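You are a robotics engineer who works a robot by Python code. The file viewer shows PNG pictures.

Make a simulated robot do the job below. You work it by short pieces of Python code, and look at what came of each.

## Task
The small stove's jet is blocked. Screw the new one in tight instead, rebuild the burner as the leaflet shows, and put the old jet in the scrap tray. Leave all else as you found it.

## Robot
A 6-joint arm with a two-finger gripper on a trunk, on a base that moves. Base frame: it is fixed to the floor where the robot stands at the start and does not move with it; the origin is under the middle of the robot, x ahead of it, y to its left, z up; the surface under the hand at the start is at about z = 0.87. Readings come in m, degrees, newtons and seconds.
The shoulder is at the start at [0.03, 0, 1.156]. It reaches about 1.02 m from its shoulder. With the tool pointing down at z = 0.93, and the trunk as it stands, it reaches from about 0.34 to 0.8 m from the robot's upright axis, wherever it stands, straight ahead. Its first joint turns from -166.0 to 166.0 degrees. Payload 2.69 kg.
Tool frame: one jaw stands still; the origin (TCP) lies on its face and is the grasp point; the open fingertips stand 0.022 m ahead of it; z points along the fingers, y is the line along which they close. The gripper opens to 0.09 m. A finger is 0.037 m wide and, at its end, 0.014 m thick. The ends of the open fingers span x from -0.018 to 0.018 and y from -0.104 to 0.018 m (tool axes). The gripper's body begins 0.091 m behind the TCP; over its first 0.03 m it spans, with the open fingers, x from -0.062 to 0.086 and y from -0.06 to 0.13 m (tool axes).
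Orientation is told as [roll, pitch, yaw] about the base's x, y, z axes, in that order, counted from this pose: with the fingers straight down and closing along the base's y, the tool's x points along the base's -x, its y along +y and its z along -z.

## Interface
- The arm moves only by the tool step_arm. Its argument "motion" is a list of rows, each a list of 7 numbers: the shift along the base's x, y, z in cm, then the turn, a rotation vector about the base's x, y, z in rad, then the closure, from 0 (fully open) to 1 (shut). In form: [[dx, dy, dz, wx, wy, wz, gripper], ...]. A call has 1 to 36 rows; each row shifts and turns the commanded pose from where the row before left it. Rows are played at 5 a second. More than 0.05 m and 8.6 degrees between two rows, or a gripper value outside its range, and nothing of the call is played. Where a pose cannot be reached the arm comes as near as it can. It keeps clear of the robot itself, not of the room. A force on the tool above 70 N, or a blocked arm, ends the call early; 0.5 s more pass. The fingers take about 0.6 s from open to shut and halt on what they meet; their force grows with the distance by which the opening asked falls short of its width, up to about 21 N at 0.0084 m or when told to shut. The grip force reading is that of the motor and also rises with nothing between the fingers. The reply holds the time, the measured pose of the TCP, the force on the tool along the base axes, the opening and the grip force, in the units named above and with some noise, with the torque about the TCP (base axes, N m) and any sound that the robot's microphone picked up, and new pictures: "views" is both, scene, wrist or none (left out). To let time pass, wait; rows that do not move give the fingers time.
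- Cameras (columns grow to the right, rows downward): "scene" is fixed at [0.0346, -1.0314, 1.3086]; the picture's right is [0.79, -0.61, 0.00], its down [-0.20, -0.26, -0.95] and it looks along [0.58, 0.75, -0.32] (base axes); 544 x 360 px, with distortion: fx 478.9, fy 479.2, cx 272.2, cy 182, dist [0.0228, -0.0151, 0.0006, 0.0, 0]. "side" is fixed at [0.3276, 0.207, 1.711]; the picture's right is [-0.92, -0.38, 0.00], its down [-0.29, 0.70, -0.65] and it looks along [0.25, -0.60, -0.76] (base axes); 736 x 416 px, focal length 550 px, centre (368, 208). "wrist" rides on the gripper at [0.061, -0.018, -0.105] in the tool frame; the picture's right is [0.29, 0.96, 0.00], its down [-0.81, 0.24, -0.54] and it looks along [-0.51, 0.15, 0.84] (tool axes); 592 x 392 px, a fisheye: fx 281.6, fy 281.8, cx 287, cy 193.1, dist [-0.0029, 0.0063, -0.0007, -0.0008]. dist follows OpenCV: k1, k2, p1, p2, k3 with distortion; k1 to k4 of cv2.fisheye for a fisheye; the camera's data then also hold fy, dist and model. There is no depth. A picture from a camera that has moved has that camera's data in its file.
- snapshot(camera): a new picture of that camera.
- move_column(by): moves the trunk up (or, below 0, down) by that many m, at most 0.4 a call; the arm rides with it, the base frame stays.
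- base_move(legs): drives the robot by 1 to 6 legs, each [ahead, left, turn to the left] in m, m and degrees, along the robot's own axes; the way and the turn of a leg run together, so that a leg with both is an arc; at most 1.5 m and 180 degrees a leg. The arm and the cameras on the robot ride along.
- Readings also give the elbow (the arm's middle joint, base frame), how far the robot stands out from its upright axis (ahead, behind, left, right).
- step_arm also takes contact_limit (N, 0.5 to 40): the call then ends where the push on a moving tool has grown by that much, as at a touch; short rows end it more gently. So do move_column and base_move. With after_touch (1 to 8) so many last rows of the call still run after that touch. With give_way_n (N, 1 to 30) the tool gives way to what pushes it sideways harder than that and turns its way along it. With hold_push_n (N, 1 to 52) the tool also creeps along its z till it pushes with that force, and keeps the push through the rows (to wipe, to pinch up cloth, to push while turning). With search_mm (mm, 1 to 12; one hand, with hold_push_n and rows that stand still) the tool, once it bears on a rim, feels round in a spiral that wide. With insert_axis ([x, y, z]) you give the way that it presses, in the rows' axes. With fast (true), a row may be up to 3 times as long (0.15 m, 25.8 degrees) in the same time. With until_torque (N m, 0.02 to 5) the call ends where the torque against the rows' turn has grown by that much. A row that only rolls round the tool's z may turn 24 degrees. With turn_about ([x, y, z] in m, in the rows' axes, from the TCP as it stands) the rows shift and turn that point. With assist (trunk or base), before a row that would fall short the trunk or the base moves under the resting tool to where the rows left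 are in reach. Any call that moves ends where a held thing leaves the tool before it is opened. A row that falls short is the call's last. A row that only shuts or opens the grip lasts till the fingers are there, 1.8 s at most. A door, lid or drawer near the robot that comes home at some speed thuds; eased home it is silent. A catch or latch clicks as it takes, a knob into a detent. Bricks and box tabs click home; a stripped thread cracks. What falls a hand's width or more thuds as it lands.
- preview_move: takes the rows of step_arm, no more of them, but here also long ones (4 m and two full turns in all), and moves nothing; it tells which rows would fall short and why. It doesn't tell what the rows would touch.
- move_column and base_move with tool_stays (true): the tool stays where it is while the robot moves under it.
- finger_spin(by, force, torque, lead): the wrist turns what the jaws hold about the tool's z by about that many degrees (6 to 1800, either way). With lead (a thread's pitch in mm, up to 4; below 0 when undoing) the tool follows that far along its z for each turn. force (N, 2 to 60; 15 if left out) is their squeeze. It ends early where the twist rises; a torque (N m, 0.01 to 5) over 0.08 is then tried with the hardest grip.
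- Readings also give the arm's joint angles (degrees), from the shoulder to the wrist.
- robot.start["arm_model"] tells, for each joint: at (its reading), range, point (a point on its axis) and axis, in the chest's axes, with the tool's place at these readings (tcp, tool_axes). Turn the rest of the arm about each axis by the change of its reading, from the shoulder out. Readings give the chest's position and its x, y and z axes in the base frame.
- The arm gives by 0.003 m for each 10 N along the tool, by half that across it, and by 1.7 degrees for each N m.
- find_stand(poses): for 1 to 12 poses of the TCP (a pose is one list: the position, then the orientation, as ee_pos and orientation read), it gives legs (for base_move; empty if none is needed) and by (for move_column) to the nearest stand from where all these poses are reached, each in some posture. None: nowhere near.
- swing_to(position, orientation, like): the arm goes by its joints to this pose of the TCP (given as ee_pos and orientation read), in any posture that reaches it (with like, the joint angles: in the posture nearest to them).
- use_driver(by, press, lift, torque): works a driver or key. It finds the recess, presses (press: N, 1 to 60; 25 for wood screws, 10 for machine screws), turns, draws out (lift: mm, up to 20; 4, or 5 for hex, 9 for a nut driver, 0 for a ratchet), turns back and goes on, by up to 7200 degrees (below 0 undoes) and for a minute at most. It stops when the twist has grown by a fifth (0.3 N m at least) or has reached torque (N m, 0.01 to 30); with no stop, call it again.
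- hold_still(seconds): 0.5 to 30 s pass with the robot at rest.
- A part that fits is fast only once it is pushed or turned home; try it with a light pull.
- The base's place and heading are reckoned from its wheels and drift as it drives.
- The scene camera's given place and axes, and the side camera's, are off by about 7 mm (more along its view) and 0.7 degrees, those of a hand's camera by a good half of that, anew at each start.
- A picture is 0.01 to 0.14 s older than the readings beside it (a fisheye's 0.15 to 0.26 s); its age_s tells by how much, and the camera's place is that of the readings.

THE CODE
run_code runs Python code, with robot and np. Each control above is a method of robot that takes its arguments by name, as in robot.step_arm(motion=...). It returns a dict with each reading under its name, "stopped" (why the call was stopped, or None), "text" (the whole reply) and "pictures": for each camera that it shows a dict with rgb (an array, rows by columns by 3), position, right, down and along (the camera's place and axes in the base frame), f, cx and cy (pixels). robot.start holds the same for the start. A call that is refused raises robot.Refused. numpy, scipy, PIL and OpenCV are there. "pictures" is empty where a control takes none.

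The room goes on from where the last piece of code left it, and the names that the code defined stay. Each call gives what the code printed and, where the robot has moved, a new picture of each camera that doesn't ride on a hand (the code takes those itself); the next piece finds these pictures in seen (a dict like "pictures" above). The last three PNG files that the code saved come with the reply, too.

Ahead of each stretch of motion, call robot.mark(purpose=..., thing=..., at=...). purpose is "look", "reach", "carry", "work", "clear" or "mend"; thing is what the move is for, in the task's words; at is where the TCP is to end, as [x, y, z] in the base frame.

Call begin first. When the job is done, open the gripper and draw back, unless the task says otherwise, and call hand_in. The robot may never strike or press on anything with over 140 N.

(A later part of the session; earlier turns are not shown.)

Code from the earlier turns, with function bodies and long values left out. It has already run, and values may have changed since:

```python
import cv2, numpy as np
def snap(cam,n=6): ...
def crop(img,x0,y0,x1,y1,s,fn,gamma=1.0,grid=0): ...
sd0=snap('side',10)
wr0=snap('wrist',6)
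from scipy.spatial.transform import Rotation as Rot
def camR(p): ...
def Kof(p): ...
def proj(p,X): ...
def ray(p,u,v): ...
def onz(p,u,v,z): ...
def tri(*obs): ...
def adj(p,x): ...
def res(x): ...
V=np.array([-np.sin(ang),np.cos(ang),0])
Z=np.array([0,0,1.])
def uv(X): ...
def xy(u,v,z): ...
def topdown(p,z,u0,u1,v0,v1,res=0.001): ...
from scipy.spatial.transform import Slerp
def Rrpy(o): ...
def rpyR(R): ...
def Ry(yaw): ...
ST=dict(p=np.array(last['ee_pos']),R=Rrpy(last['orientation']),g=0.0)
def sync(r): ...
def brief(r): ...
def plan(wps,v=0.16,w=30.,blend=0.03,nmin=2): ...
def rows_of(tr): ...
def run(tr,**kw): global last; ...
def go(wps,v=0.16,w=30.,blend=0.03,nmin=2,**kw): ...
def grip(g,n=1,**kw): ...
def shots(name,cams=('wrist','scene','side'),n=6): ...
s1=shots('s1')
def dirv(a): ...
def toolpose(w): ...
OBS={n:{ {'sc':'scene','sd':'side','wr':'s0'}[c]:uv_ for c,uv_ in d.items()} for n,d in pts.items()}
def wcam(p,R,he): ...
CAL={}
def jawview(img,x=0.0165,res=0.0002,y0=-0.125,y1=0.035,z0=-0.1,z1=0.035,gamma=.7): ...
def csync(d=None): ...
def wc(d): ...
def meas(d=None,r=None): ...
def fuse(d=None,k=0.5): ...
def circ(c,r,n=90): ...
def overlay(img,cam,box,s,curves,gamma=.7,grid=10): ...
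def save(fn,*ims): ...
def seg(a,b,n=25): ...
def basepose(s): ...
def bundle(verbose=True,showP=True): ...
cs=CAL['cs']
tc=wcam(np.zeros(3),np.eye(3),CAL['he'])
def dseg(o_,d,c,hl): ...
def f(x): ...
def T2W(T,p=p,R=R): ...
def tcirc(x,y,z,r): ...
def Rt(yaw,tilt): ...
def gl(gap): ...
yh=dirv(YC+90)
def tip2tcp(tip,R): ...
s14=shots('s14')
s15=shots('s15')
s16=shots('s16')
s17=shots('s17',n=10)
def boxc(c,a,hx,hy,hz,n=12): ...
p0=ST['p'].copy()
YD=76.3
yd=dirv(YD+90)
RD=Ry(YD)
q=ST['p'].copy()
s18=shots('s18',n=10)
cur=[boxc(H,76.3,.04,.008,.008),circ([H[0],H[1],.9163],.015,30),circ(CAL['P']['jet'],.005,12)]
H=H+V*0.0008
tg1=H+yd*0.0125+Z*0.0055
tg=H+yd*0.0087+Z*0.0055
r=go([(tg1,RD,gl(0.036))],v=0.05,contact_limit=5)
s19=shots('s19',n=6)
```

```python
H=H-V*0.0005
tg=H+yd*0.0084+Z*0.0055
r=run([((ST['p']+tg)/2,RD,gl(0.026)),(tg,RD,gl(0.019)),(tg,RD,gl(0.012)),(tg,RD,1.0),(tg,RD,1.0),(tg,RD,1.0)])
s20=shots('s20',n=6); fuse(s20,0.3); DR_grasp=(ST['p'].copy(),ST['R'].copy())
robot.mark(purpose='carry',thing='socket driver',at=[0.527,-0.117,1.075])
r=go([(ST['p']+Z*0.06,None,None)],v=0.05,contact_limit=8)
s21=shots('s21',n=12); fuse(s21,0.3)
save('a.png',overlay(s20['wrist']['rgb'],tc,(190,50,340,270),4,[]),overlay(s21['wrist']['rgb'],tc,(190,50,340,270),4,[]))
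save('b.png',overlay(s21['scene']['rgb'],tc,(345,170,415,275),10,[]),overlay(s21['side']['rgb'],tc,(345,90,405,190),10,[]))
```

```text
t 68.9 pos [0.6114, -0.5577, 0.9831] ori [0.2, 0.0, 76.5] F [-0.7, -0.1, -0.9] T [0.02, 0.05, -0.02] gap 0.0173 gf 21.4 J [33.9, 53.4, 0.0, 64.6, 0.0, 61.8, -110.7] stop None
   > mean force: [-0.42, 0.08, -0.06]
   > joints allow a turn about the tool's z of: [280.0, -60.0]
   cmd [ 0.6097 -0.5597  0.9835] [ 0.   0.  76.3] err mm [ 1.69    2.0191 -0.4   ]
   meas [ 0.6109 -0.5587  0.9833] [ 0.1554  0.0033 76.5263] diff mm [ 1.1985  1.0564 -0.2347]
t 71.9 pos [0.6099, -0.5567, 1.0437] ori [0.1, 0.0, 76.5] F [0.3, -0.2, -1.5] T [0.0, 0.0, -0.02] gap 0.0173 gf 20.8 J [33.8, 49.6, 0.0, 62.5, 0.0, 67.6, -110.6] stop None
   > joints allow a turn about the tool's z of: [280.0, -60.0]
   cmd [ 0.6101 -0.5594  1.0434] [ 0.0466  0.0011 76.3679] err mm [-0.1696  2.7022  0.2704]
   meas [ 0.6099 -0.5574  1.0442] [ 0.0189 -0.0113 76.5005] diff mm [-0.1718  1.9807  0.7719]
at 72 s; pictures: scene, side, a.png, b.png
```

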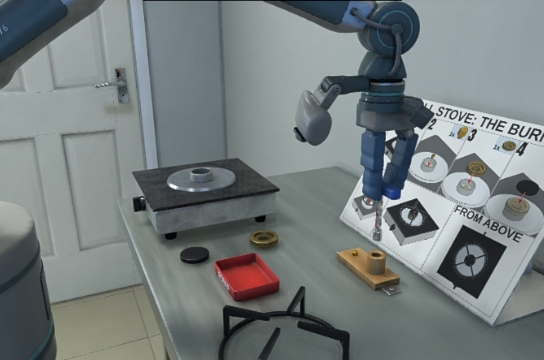

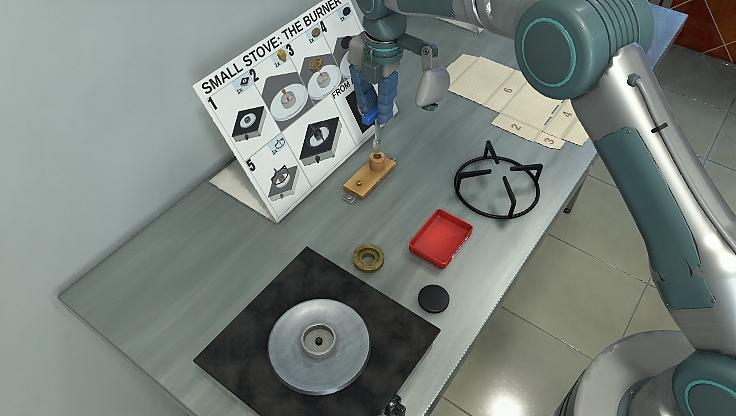

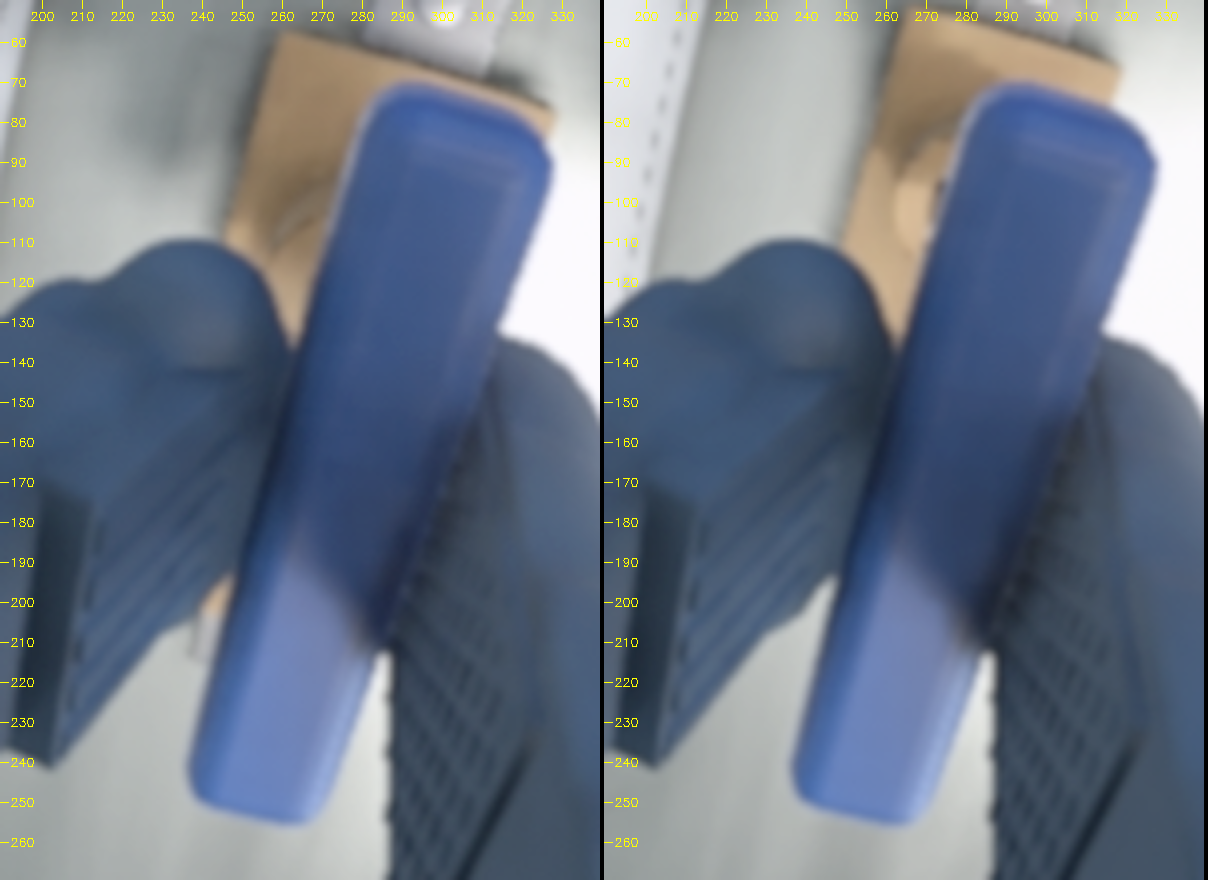

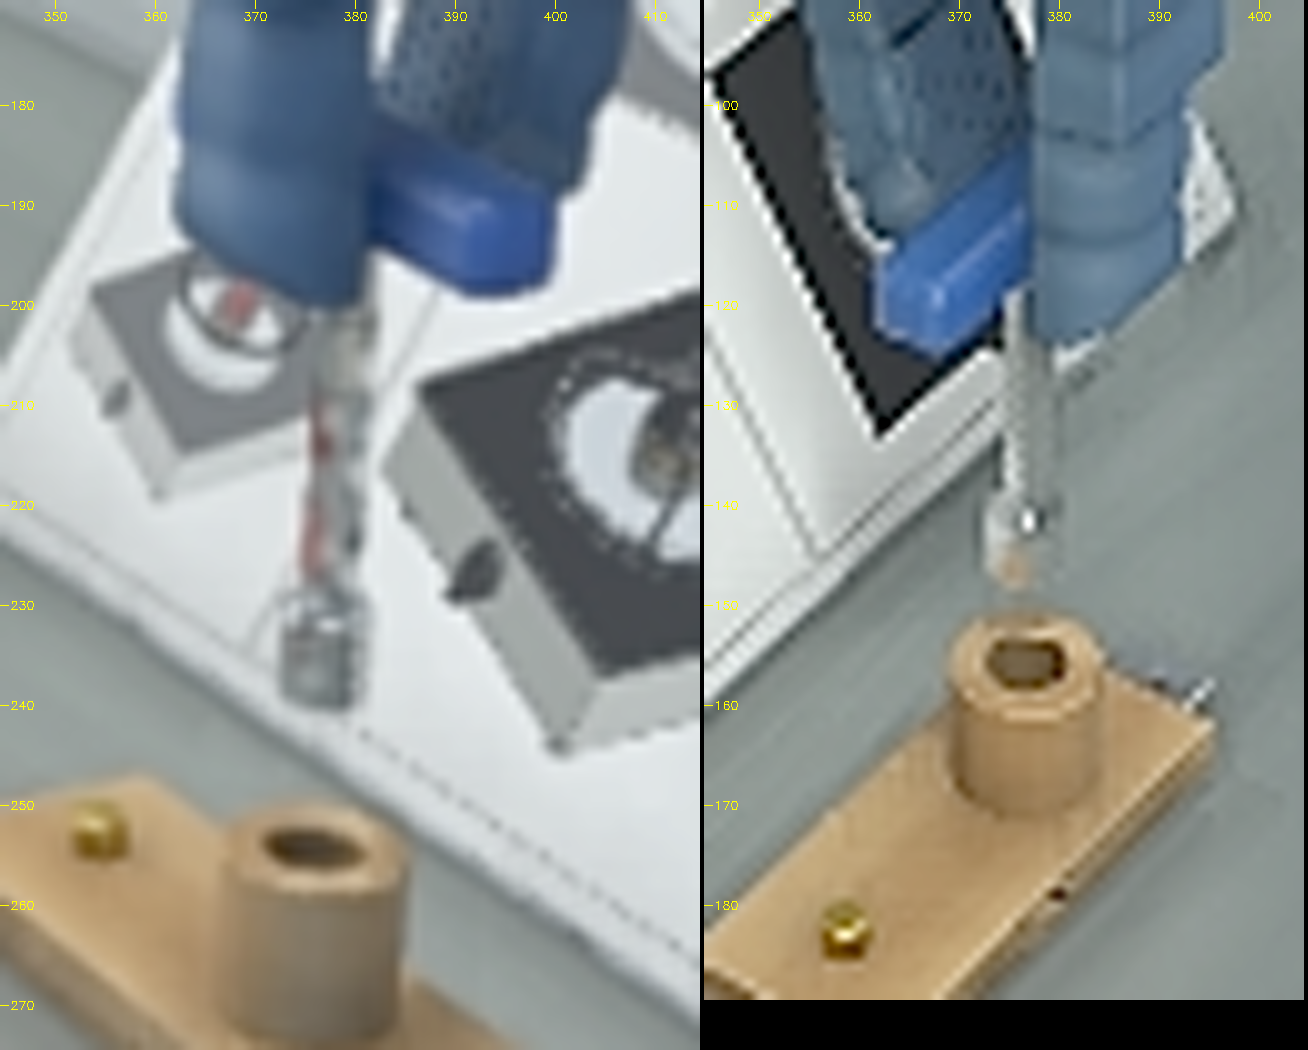

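```python
OBS['bNR']['s18']=(313.5,70); OBS['bFR']['s18']=(257.3,53.5); OBS['bFL']['s18']=(227.5,174.5); OBS['bNL']['s18']=(275.5,186.5)
OBS['bNR']['s19']=(323,74.5); OBS['bFR']['s19']=(254,54); OBS['bFL']['s19']=(220,196.5)
OBS['tube']['scene']=(375.8,254.3); OBS['tube']['side']=(376.6,155.6)
OBS['cap']['s8']=(229.7,129.5); OBS['cap']['s9']=(231.8,151.3)
OBS['cap']['side']=(317.6,331.8)
OBS['oldjet']={'side':(318.4,339.3),'s14':(222.5,126.0),'s15':(230,143.5)}
OBS['cup']={'side':(317.9,338.8),'scene':(200.8,170.7)}
del OBS['cap']['s8'],OBS['cap']['s9']
del OBS['tNL']['s0']
bundle()
cs=CAL['cs']
X,e=tri((cs['scene'],376.8,238.6),(cs['side'],376.4,146.0)); print(X,e)
p,R=s21['pose']; print('tip in tool',R.T@(X-p))
X2,e=tri((cs['scene'],377.2,229.7),(cs['side'],376.5,140.7)); print(X2,e,R.T@(X2-p))
save('a.png',crop(s14['wrist']['rgb'],195,105,255,160,12,None,0.45,10),crop(s15['wrist']['rgb'],200,122,260,177,12,None,0.45,10))
```

```text
scene [-0.0023 -0.001  -0.0071 -0.0017  0.0095 -0.0028] 
side [-0.0047  0.0004  0.0021 -0.0023  0.0023 -0.0035] 
he [-0.0048 -0.0011  0.0056 -0.0024 -0.0008 -0.0024] pad [ 0.0152  0.0213 -0.0457  0.0017]
s0 [-0.0005 -0.0004  0.0001  0.0011  0.0012  0.0011]
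s1 [ 0.0001  0.0001  0.0001  0.0005 -0.0006  0.0003]
s14 [-0.0002  0.0001  0.      0.      0.0001  0.    ]
s15 [ 0.0003 -0.0001  0.     -0.     -0.0001  0.    ]
s18 [ 0.      0.     -0.     -0.     -0.0001 -0.0002]
s19 [-0.0002  0.0001 -0.      0.0001  0.0002  0.0001]
s2 [ 0.0001 -0.      0.0001 -0.0007 -0.0006  0.0002]
s4 [-0.0001 -0.     -0.0002 -0.     -0.     -0.    ]
s7 [ 0.0001 -0.0002  0.0001 -0.0002 -0.0001 -0.0004]
resid ('bNR', 's7', array([-1.6209,  0.5886]))
resid ('a3o', 'scene', array([ 1.2836, -0.2352]))
resid ('tip', 'wrist', None, -1, array([1.3498, 0.5334]))
stoveNR [ 0.3742 -0.2126  0.9494]
stoveFR [ 0.6346 -0.276   0.9505]
stoveFL [ 0.6953 -0.0244  0.9515]
stoveNL [0.4344 0.04   0.949 ]
cap [ 0.5346 -0.1192  0.9894]
bNL [ 0.6136 -0.4733  0.8855]
bFL [ 0.6622 -0.4837  0.8847]
bNR [ 0.5855 -0.5899  0.8843]
bFR [ 0.6338 -0.6016  0.8847]
jet [ 0.6327 -0.5002  0.89  ]
tube [ 0.6182 -0.5615  0.9162]
handle [ 0.6191 -0.5625  0.9786]
tNL [ 0.4128 -0.372   0.8914]
tFL [ 0.4855 -0.3911  0.8922]
tFR [ 0.4607 -0.4939  0.8914]
tNR [ 0.3866 -0.4757  0.8906]
lTL [ 0.8895 -0.3869  1.1374]
lBL [ 0.7437 -0.3518  0.8775]
lBR [ 0.6439 -0.7605  0.875 ]
a1o [ 0.5794 -0.1932  1.0051]
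a2o [ 0.4609 -0.1653  1.0016]
a2i [ 0.5174 -0.1294  1.0049]
a3o [ 0.49   -0.0469  1.0046]
a3i [ 0.5237 -0.1018  1.0061]
a4o [ 0.6092 -0.0737  1.0052]
a4i [ 0.5513 -0.1086  1.0052]
a1i [ 0.545  -0.1363  1.0049]
oldjet [ 0.5349 -0.1196  0.9646]
cup [ 0.5346 -0.1175  0.9706]
[ 0.6186 -0.5605  0.9446] [array([ 0., -0.]), array([0.1, 0. ])]
tip in tool [-0.0003 -0.0088  0.099 ]
[ 0.6185 -0.5597  0.9604] [array([-0.2,  0.2]), array([-0.1, -0.2])] [-0.0012 -0.0085  0.0832]
at 72 s; pictures: a.png
```

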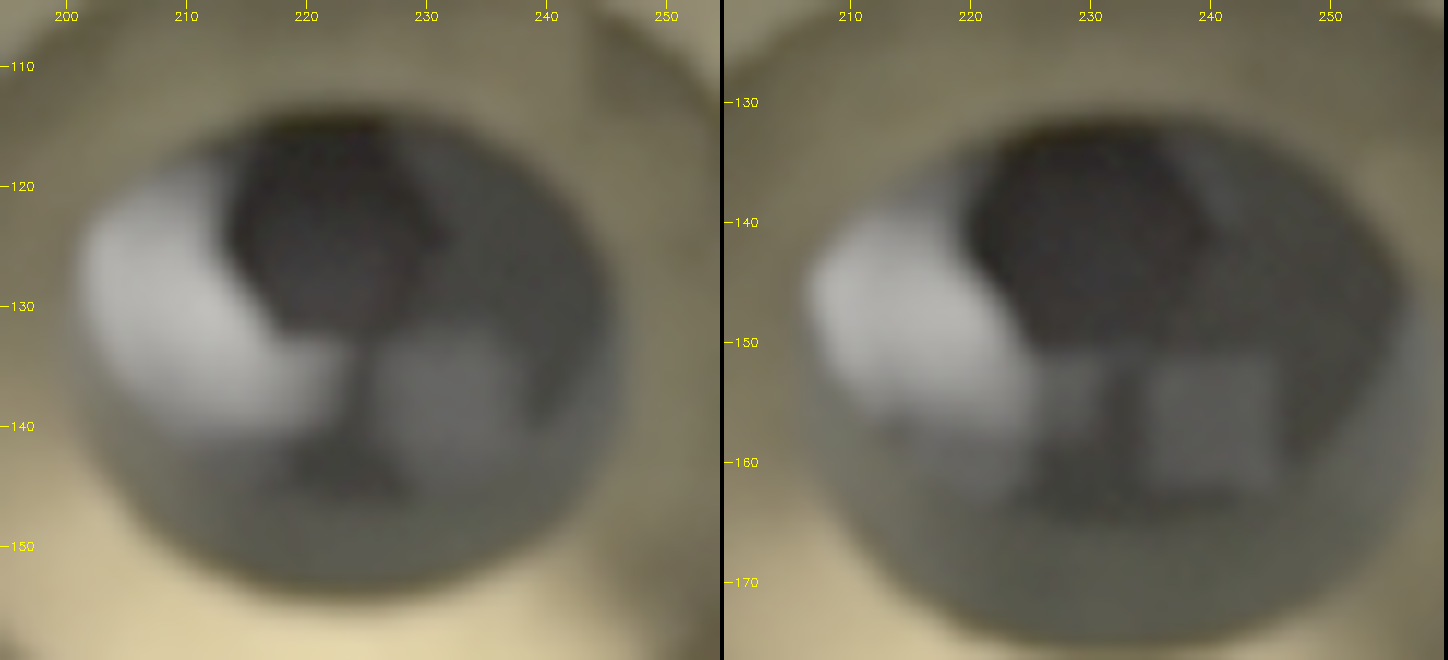

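```python
TIP=np.array([-0.0003,-0.0087,0.099])
def tcp_for(tip,R): return np.array(tip)-R@TIP
def tipnow(): return ST['p']+ST['R']@TIP
J=np.array([0.5347,-0.1185,0.966])
RJ=Ry(85)
tg=tcp_for([J[0],J[1],0.977],RJ)
robot.mark(purpose='carry',thing='socket driver to the old jet',at=list(tg))
t0=tipnow()
r=go([(tcp_for([0.585,-0.43,1.005],RD),RD,None),(tg+Z*0.03,RJ,None),(tg,RJ,None)],v=0.16,blend=0.03)
s22=shots('s22',n=16); fuse(s22,0.5); print(tipnow())
t=tipnow()
cur=[circ([J[0],J[1],.9715],.025,40),circ(t,.007,16),circ(t+Z*.016,.007,16),seg(t,t+Z*.08)]
save('a.png',overlay(s22['scene']['rgb'],cs['scene'],(182,130,220,186),14,[]),overlay(s22['scene']['rgb'],cs['scene'],(182,130,220,186),14,cur))
save('b.png',overlay(s22['side']['rgb'],cs['side'],(294,300,344,364),13,[]),overlay(s22['side']['rgb'],cs['side'],(294,300,344,364),13,cur))
save('c.png',overlay(s22['wrist']['rgb'],wcam(*s22['pose'],CAL['he']),(220,40,350,180),7,cur))
```

```text
t 77.2 pos [0.5277, -0.1163, 1.0757] ori [-0.2, 0.2, 84.6] F [-0.1, 0.3, -1.4] T [0.01, 0.01, -0.01] gap 0.0173 gf 20.8 J [-5.8, 20.7, 0.0, 108.6, -0.3, 50.3, -78.9] stop None
   > joints allow a turn about the tool's z of: [250.0, -90.0]
   cmd [ 0.526 -0.118  1.076] [ 0.  0. 85.] err mm [ 1.693   1.7406 -0.3   ]
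   meas [ 0.5259 -0.1173  1.0755] [-0.1712  0.1822 84.5812] diff mm [-0.1075  0.7601 -0.4612]
[ 0.5348 -0.1183  0.9768]
at 77 s; pictures: scene, side, a.png, b.png, c.png
```

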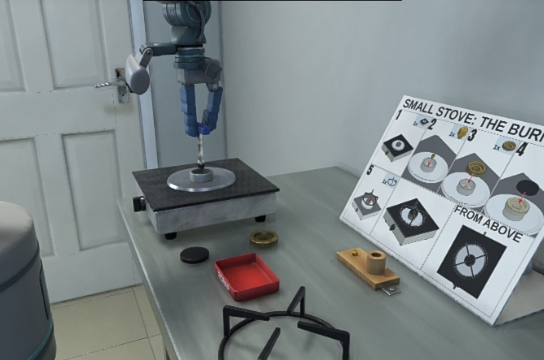

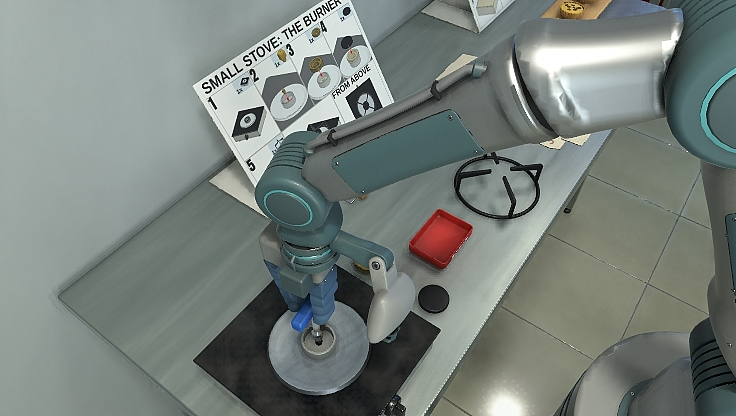

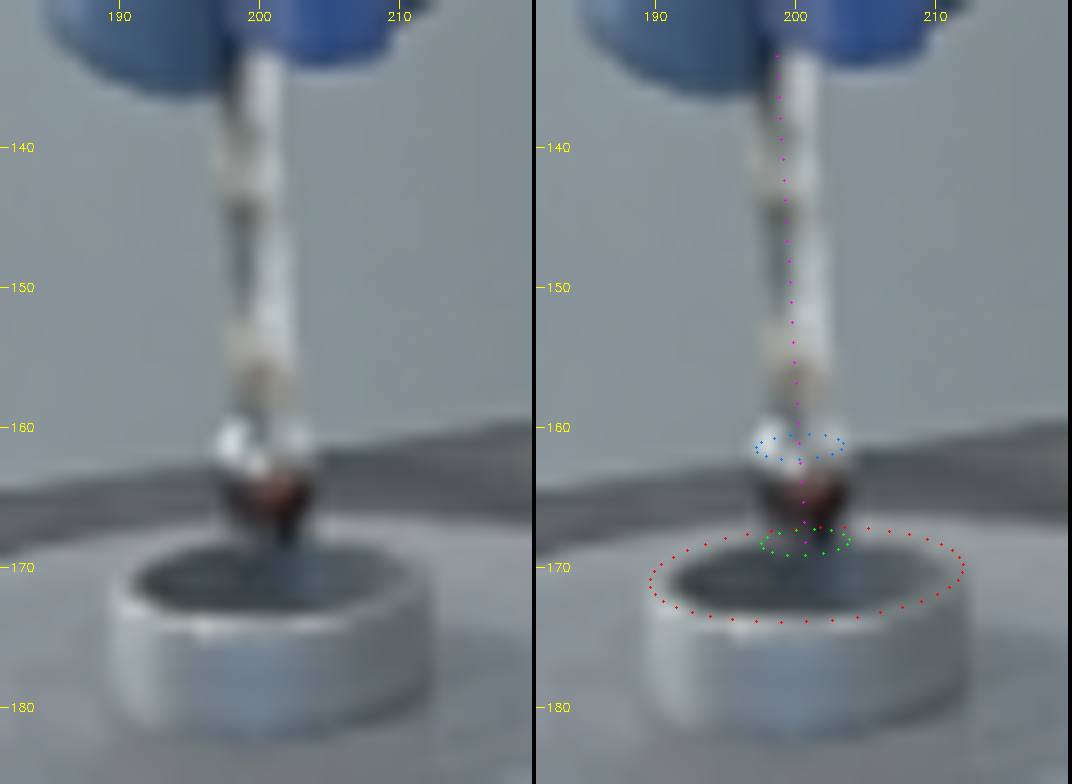

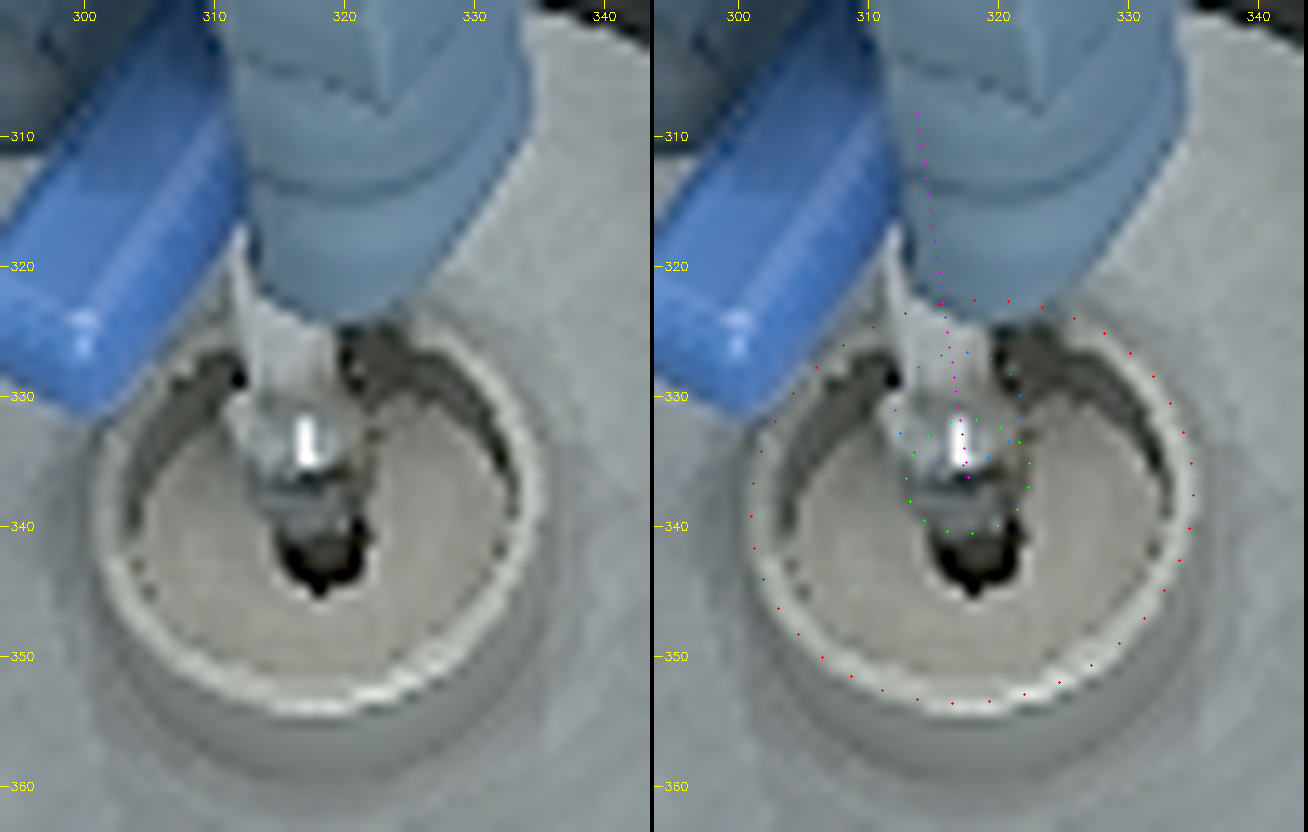

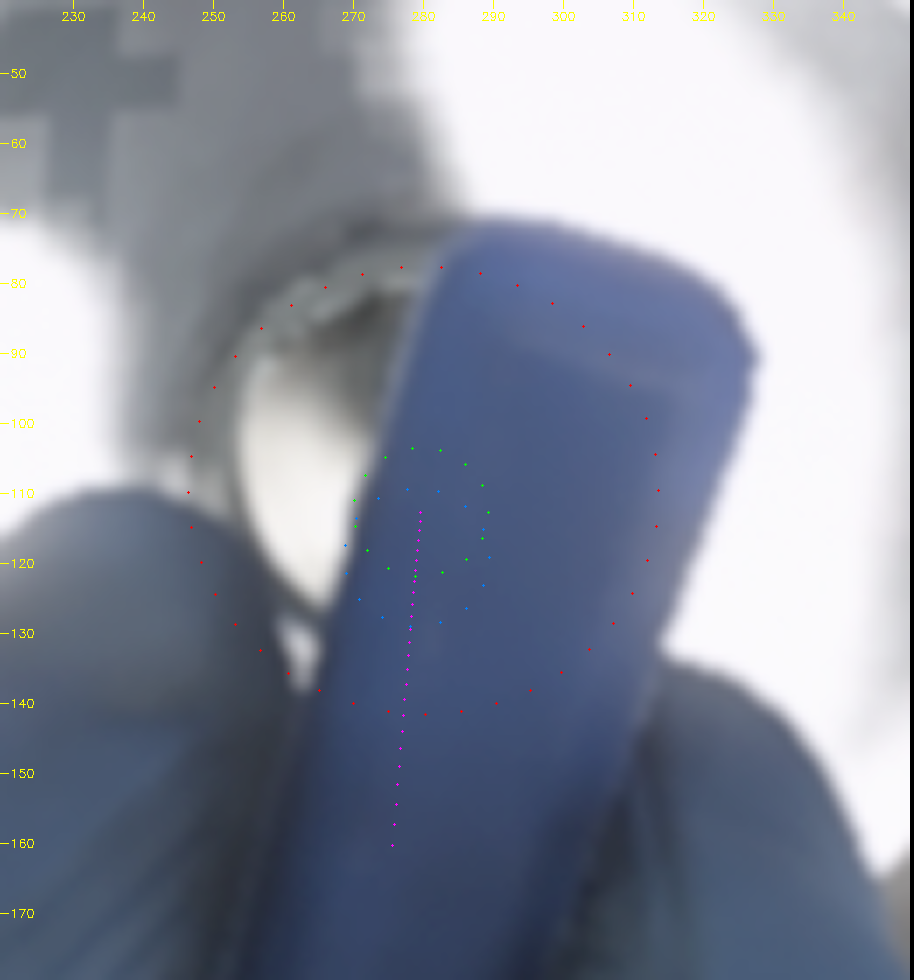

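```python
J=np.array([0.5347,-0.1182,0.966])
tg=tcp_for([J[0],J[1],0.9725],RJ)
robot.mark(purpose='work',thing='old jet, unscrew with the socket driver',at=list(tg))
r=go([(tg,RJ,None)],v=0.02)
r=robot.use_driver(by=-720,press=10,lift=9); last=r; print(r['text'])
s23=shots('s23',n=12); fuse(s23,1.0); print(tipnow())
t=tipnow()
cur=[circ([J[0],J[1],.9715],.025,40),circ(t,.007,16),circ(t+Z*.016,.007,16),seg(t,t+Z*.08)]
save('a.png',overlay(s23['scene']['rgb'],cs['scene'],(182,130,220,186),14,cur),overlay(s23['side']['rgb'],cs['side'],(294,300,344,364),13,cur))
save('c.png',overlay(s23['wrist']['rgb'],wcam(*s23['pose'],CAL['he']),(190,50,340,270),4,cur))
```

```text
t 78.1 pos [0.5253, -0.1181, 1.0728] ori [-0.2, 0.1, 85.1] F [0.7, -0.4, -1.0] T [0.03, -0.01, -0.02] gap 0.0173 gf 20.5 J [-5.8, 20.9, 0.0, 108.9, -0.3, 49.9, -79.4] stop None
   > joints allow a turn about the tool's z of: [250.0, -90.0]
   cmd [ 0.526  -0.1177  1.0715] [ 0.  0. 85.] err mm [-0.707  -0.3594  1.3   ]
t: 104.0
ee_pos: [0.5335, -0.1182, 1.0569]
orientation: [4.6, -0.5, -37.8]
wrist_force: [1.8, 0.5, -0.7]
wrist_torque: [-0.05, -0.06, 0.05]
finger_gap: 0.0173
finger_force: 20.7
joint angles: [-4.0, 21.5, 0.0, 110.9, 4.5, 44.1, 38.4]
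elbow: [0.2146, -0.1531, 1.5206]
trunk travel left (down, up): [-0.225, 0.315]
robot x, y, heading: [-0.0012, -0.1664, -0.3]
stands out: [0.668, 0.27, 0.27, 0.27]
chest position: [0.0026, -0.1638, 1.1548]
chest axes: [[1.0, -0.0054, -0.0031], [0.0054, 1.0, -0.0003], [0.0031, 0.0003, 1.0]]
turned: -4.0
stopped: the grip bears no more twist
   meas [ 0.5339 -0.118   1.0567] [  4.598   -0.5144 -37.7795] diff mm [  7.8779  -0.3064 -14.8202]
[ 0.5344 -0.1194  0.9573]
at 104 s; pictures: scene, side, a.png, c.png
```

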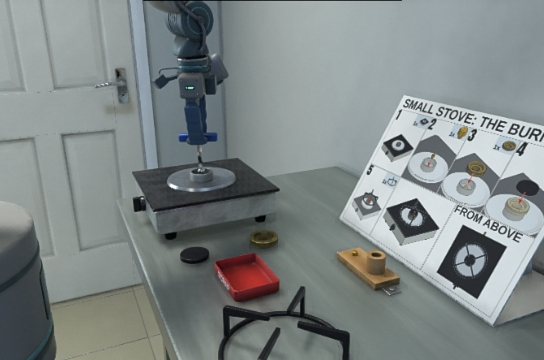

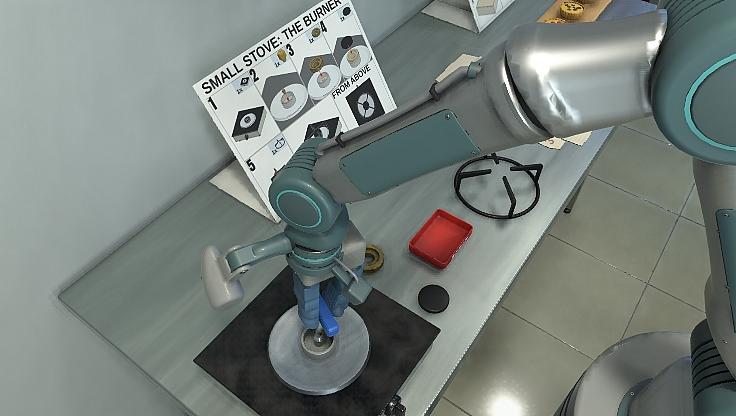

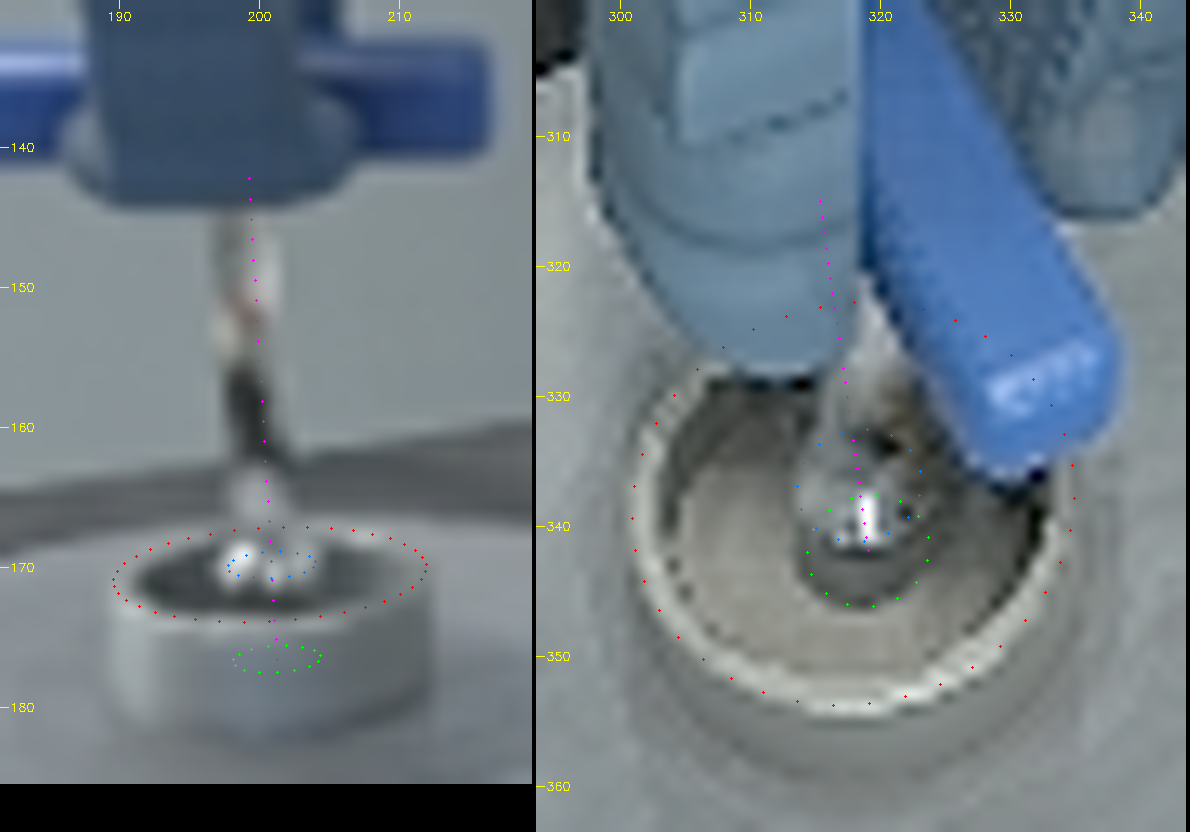

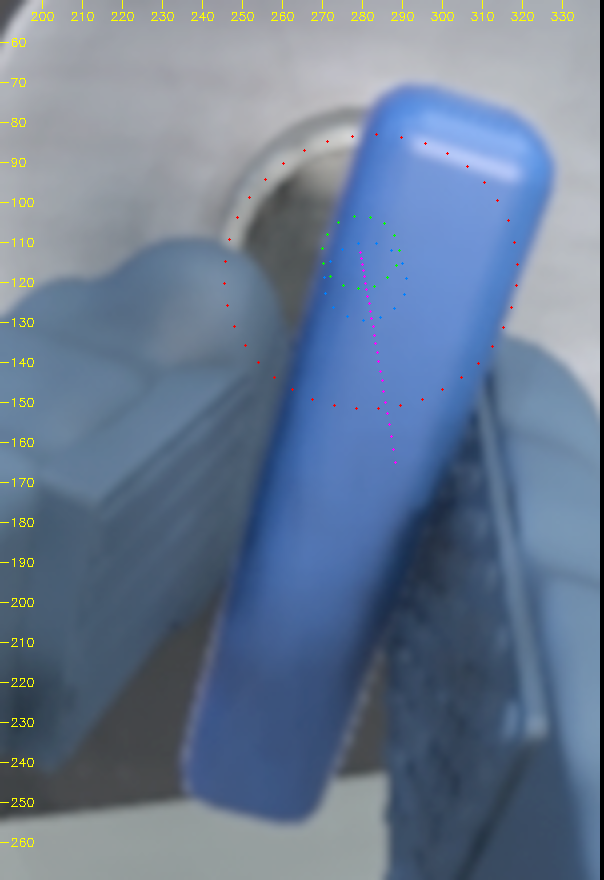

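```python
t=tipnow(); print(t)
JX=np.array([0.5346,-0.1186,0.0])
yaw0=-37.8
robot.mark(purpose='work',thing='old jet, loosen with the socket driver',at=list(tcp_for(JX+Z*0.956,Ry(yaw0+20))))
Rs=Slerp([0,1],Rot.from_matrix([ST['R'],Ry(yaw0)]))
tr=[]
for f_ in (0.2,0.5,0.8,1.0):
    R=Rs(f_).as_matrix(); tr.append((tcp_for(t+(JX+Z*0.9555-t)*f_,R),R,1.0))
r=run(tr)
def turn_rows(y0,y1,n,z0,z1=None):
    z1=z0 if z1 is None else z1
    return [(tcp_for(JX+Z*(z0+(z1-z0)*(i+1)/n),Ry(y0+(y1-y0)*(i+1)/n)),Ry(y0+(y1-y0)*(i+1)/n),1.0) for i in range(n)]
r=run(turn_rows(yaw0,yaw0+16,8,0.9555),until_torque=0.75)
s24=shots('s24',n=8); print(meas(s24)[0],rpyR(meas(s24)[1]))
save('c.png',overlay(s23['wrist']['rgb'],tc,(190,50,340,270),4,[]),overlay(s24['wrist']['rgb'],tc,(190,50,340,270),4,[]))
```

```text
[ 0.5344 -0.1194  0.9573]
t 105.1 pos [0.5387, -0.1118, 1.0558] ori [-0.2, -0.2, -38.0] F [0.7, -1.8, 1.0] T [-0.12, -0.01, 0.0] gap 0.0173 gf 21.4 J [-6.3, 23.9, 0.0, 107.1, -0.4, 48.9, 44.3] stop None
   > joints allow a turn about the tool's z of: [120.0, -210.0]
   cmd [ 0.5397 -0.1115  1.0545] [  0.    0.  -37.8] err mm [-0.9952 -0.2582  1.3   ]
t 107.4 pos [0.5379, -0.111, 1.056] ori [0.3, -0.1, -23.1] F [2.8, 0.7, 2.2] T [-0.15, -0.05, -0.42] gap 0.0173 gf 21.1 J [-6.1, 23.6, 0.0, 107.6, 0.3, 48.5, 28.6] stop None
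   > joints allow a turn about the tool's z of: [140.0, -200.0]
   cmd [ 0.5376 -0.1104  1.0545] [  0.    0.  -21.8] err mm [ 0.3476 -0.5892  1.5   ]
[ 0.5378 -0.1112  1.0557] [  0.3346  -0.0916 -23.1156]
at 107 s; pictures: scene, side, c.png
```

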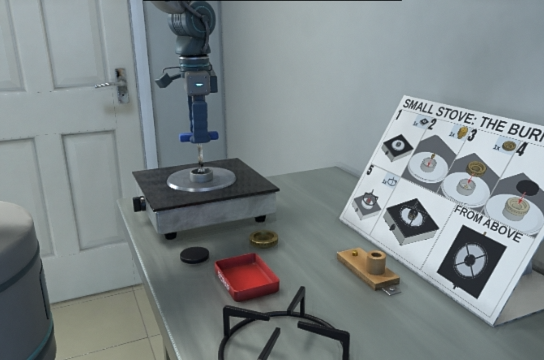

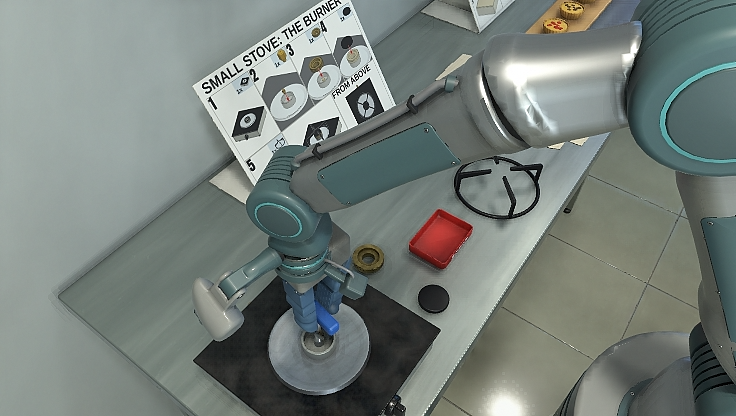

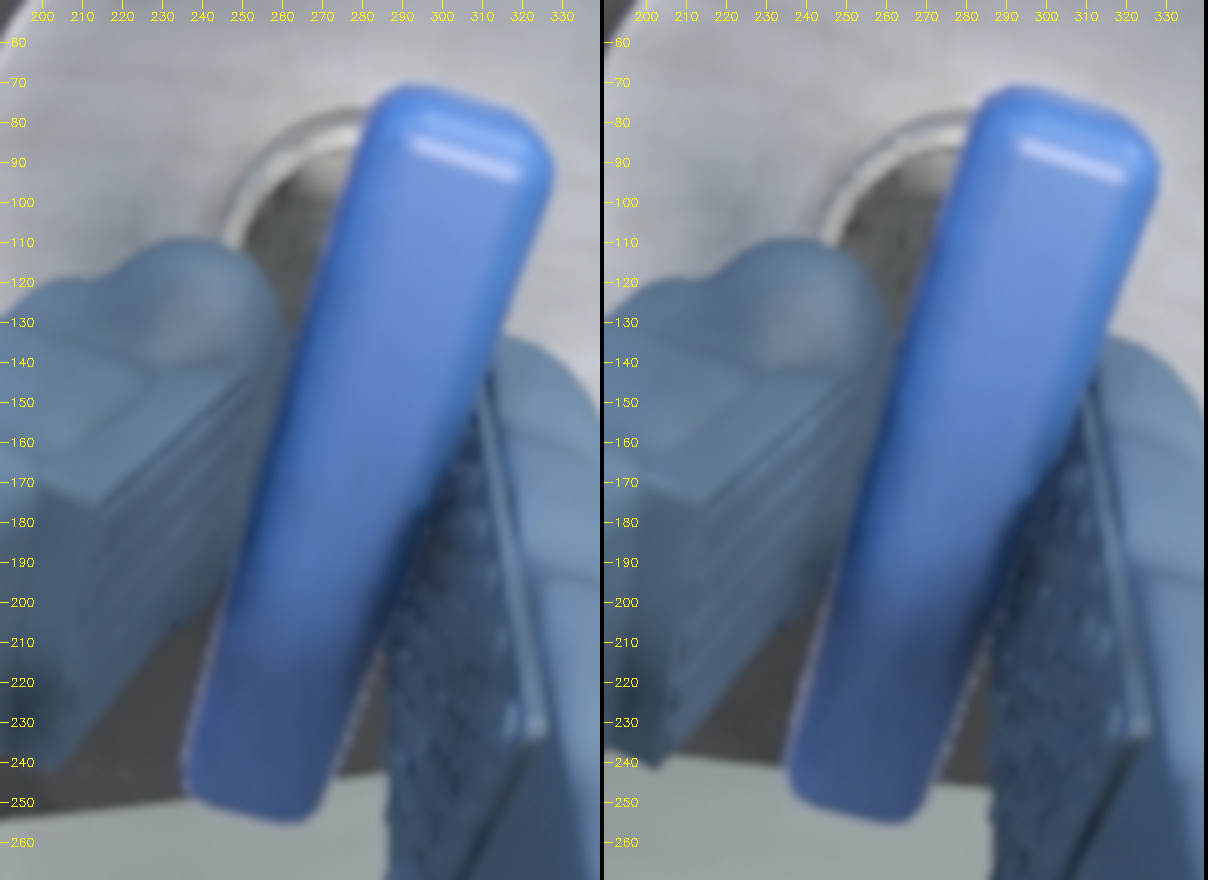

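```python
yaw0=-21.8
r=run(turn_rows(yaw0,yaw0+40,10,0.9555),until_torque=0.4)
s25=shots('s25',n=8); print(meas(s25)[0],rpyR(meas(s25)[1]))
save('c.png',overlay(s24['wrist']['rgb'],tc,(190,50,340,270),4,[]),overlay(s25['wrist']['rgb'],tc,(190,50,340,270),4,[]))
```

```text
t 109.7 pos [0.5324, -0.112, 1.0554] ori [0.0, 0.2, 18.0] F [0.7, -0.5, 1.2] T [-0.1, -0.04, 0.02] gap 0.0173 gf 20.3 J [-6.4, 23.1, 0.0, 108.4, -0.1, 48.4, -11.9] stop None
   > joints allow a turn about the tool's z of: [180.0, -160.0]
   cmd [ 0.5316 -0.1104  1.0545] [ 0.   0.  18.2] err mm [ 0.8023 -1.5711  0.9   ]
[ 0.532  -0.1113  1.0552] [-0.0202  0.1413 18.1151]
at 110 s; pictures: scene, side, c.png
```

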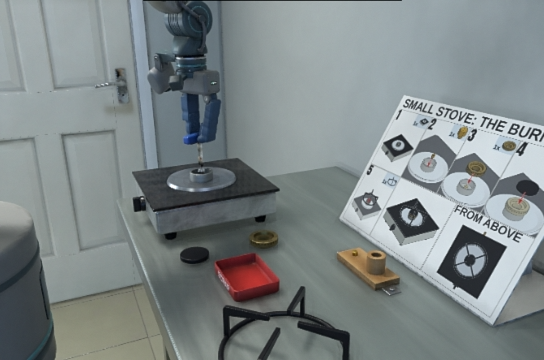

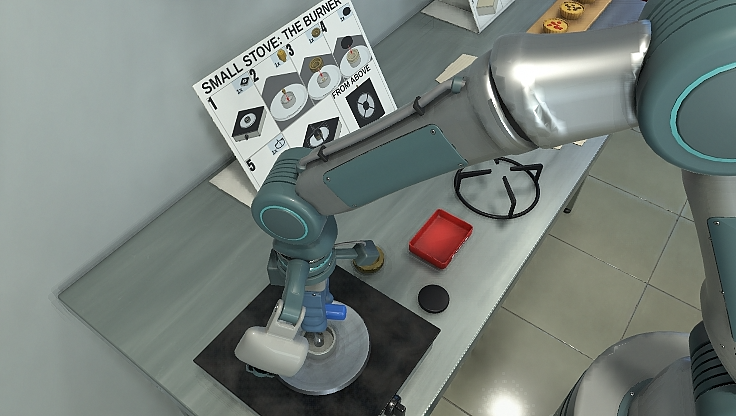

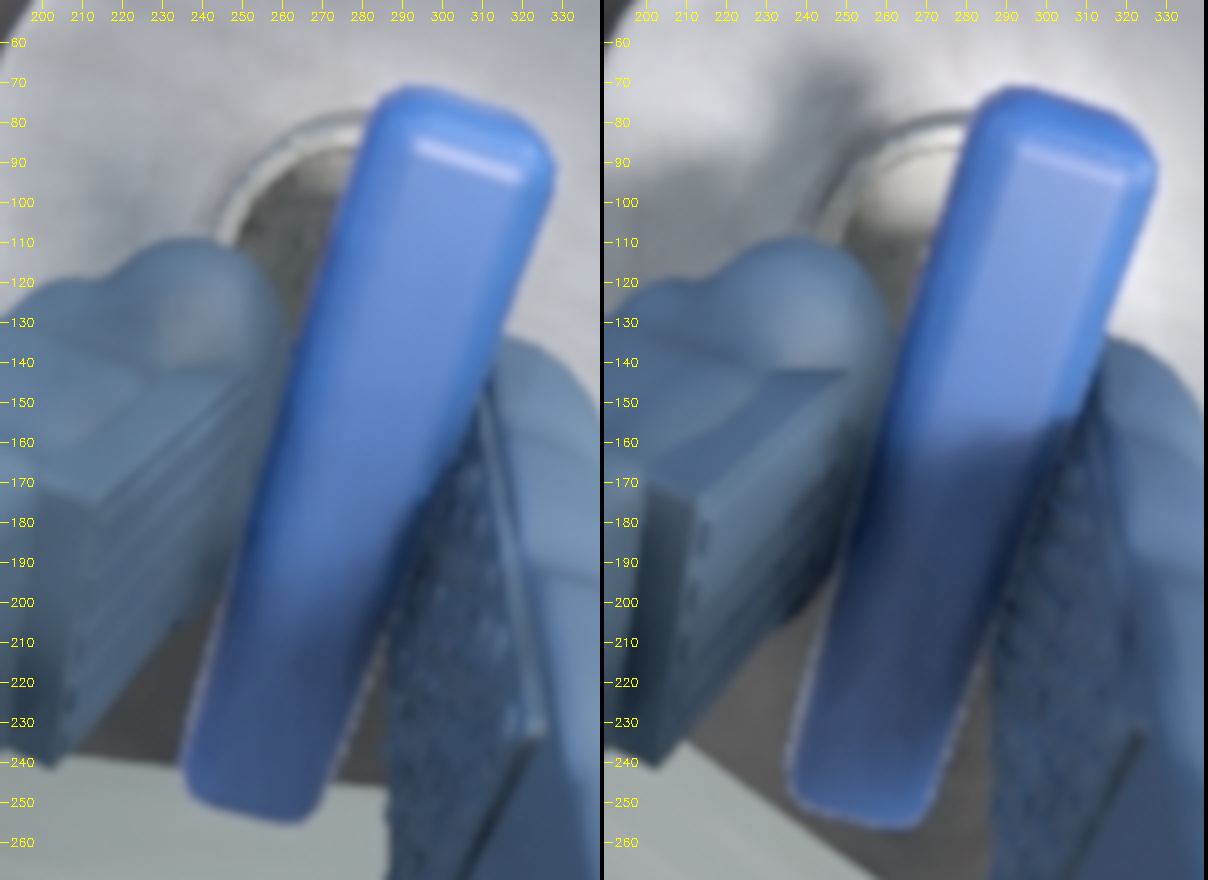

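```python
JX=np.array([0.5347,-0.1189,0.0])
def spin(dyaw,dz=0,step=20.,shift=None,**kw):
    """turn about the driver's shaft (vertical) by dyaw, eased at both ends"""
    global last
    n=int(np.ceil(abs(dyaw)/step))+1; w=np.ones(n); w[0]=w[-1]=0.5; w/=w.sum()
    d=np.array([0,0,dz])+(0 if shift is None else np.array(shift))
    rows=[[*map(float,d*100*a),0,0,float(np.radians(dyaw)*a),1.0] for a in w]
    tv=ST['R']@TIP; t=ST['p']+tv
    r=robot.step_arm(motion=rows,turn_about=[float(x) for x in tv],**kw); last=r; brief(r)
    ST['R']=Rot.from_euler('z',dyaw,degrees=True).as_matrix()@ST['R']; ST['p']=t+d-ST['R']@TIP
    if r['stopped']: sync(r)
    print('   tip cmd',tipnow(),'meas',np.array(r['ee_pos'])+Rrpy(r['orientation'])@TIP)
    return r
robot.mark(purpose='work',thing='old jet, unscrew with the socket driver',at=list(tcp_for(JX+Z*0.956,Ry(168))))
try:
    r=spin(150,shift=(JX+Z*0.956-tipnow()),until_torque=0.4)
except robot.Refused as e: print('refused',e)
```

```text
refused row 2 steps farther than a row can; nothing moved
at 110 s; pictures: scene, side
```

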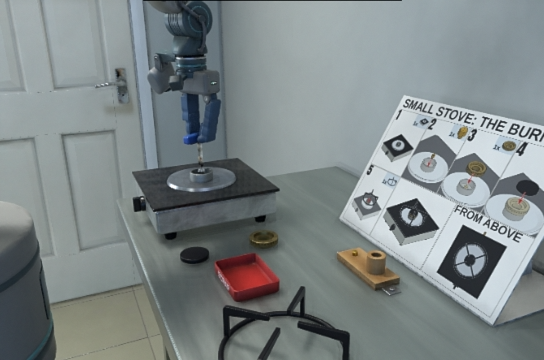

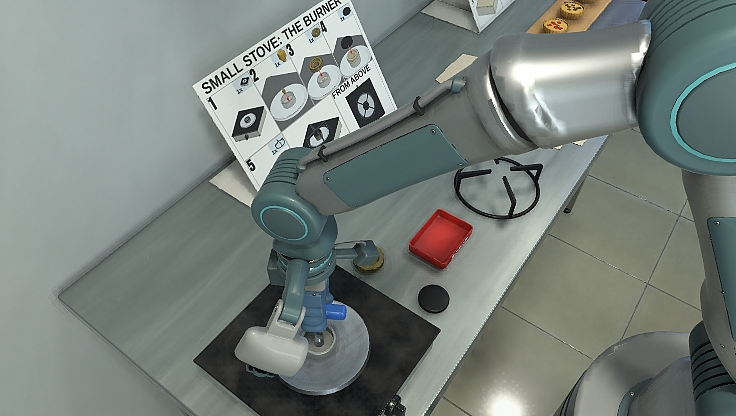

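```python
r=spin(150,step=15,shift=(JX+Z*0.956-tipnow()),until_torque=0.4,fast=True)
assert not r['stopped']
fuse(None,0.3)
r=run([(ST['p']+Z*0.002,ST['R'],1.),(ST['p']+Z*0.004,ST['R'],1.)])
```

```text
t 112.3 pos [0.5323, -0.1275, 1.0549] ori [-0.2, 0.3, 168.3] F [1.3, 1.4, 3.5] T [0.09, -0.09, -0.01] gap 0.0173 gf 21.3 J [-4.4, 22.9, 0.0, 108.7, 0.2, 48.0, -164.3] stop None
   > joints allow a turn about the tool's z of: [330.0, -10.0]
   tip cmd [ 0.5347 -0.1189  0.956 ] meas [ 0.5343 -0.1187  0.9559]
   meas [ 0.5327 -0.1286  1.0553] [ -0.1245   0.2543 168.298 ] diff mm [-0.5516 -1.0785  0.331 ]
t 113.1 pos [0.532, -0.1269, 1.0587] ori [-0.2, 0.2, 167.9] F [0.7, 0.8, -0.8] T [0.07, -0.11, -0.02] gap 0.0173 gf 20.6 J [-4.4, 22.5, 0.0, 108.7, 0.1, 48.4, -163.9] stop None
   > joints allow a turn about the tool's z of: [330.0, -10.0]
   cmd [ 0.533  -0.1278  1.0591] [ -0.0374   0.0763 168.2295] err mm [-1.0491  0.901  -0.3993]
at 113 s; pictures: scene, side
```

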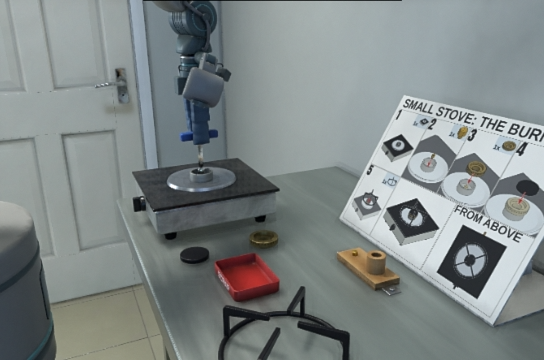

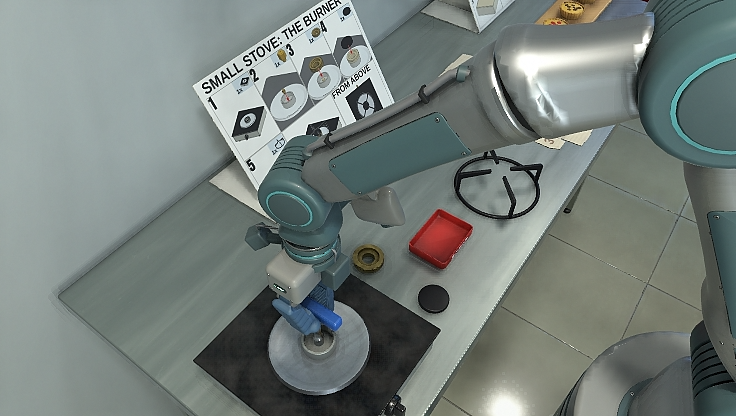

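```python
t=tipnow(); TIP=np.array([-0.0003,-0.0083,0.099]); JX=np.array([0.5351,-0.1189,0.0])
def lift_to(z,**kw):
    return go([(tcp_for(JX+Z*z,ST['R']),None,None)],v=0.05,**kw)
r=lift_to(0.971)
s26=shots('s26',n=8)
r=spin(-304,step=23,fast=True)
fuse(None,0.3)
s27=shots('s27',n=8)
r=go([(tcp_for(JX+Z*0.954,Ry(rpyR(ST['R'])[2])),Ry(rpyR(ST['R'])[2]),None)],v=0.02,contact_limit=4)
p,R=meas(); print('tip',p+R@TIP)
save('a.png',crop(s26['side']['rgb'],300,320,338,360,16,None,.7,10),crop(s27['side']['rgb'],300,320,338,360,16,None,.7,10))
```

```text
t 114.1 pos [0.533, -0.1281, 1.0682] ori [0.0, 0.0, 167.9] F [0.0, 0.6, -0.8] T [0.0, -0.01, 0.02] gap 0.0173 gf 21.0 J [-4.5, 21.8, 0.0, 107.9, 0.0, 50.1, -163.7] stop None
   > joints allow a turn about the tool's z of: [330.0, -10.0]
   cmd [ 0.5336 -0.1271  1.07  ] [ -0.0374   0.0763 168.2295] err mm [-0.5584 -0.9769 -1.7949]
t 117.7 pos [0.5419, -0.123, 1.0696] ori [0.0, -0.3, -135.7] F [0.4, -0.1, -1.1] T [-0.02, -0.01, -0.03] gap 0.0173 gf 21.6 J [-4.9, 23.0, 0.0, 106.0, -0.3, 51.0, 140.4] stop None
   > joints allow a turn about the tool's z of: [30.0, -310.0]
   tip cmd [ 0.5351 -0.1189  0.971 ] meas [ 0.5355 -0.1176  0.9706]
   meas [ 0.5422 -0.124   1.07  ] [   0.0433   -0.2801 -135.694 ] diff mm [ 1.1818  0.7563 -0.0411]
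t 119.8 pos [0.5405, -0.1255, 1.0551] ori [0.0, 0.3, -136.2] F [1.0, -0.6, 1.7] T [0.01, -0.08, -0.04] gap 0.0173 gf 20.4 J [-4.6, 23.8, 0.0, 107.3, 0.2, 48.6, 140.4] stop stopped in row 7: the force on the tool changed by as much as was asked; the commanded pose now lies on the row's line, as far along as the tool got
   > joints allow a turn about the tool's z of: [30.0, -310.0]
   > stopped in row 7: the force on the tool changed by as much as was asked; the commanded pose now lies on the row's line, as far along as the tool got
   cmd [ 0.5411 -0.1246  1.053 ] [   0.        0.     -135.7475] err mm [-0.6068 -0.8643  2.1   ]
tip [ 0.5352 -0.1201  0.9558]
at 120 s; pictures: scene, side, a.png
```

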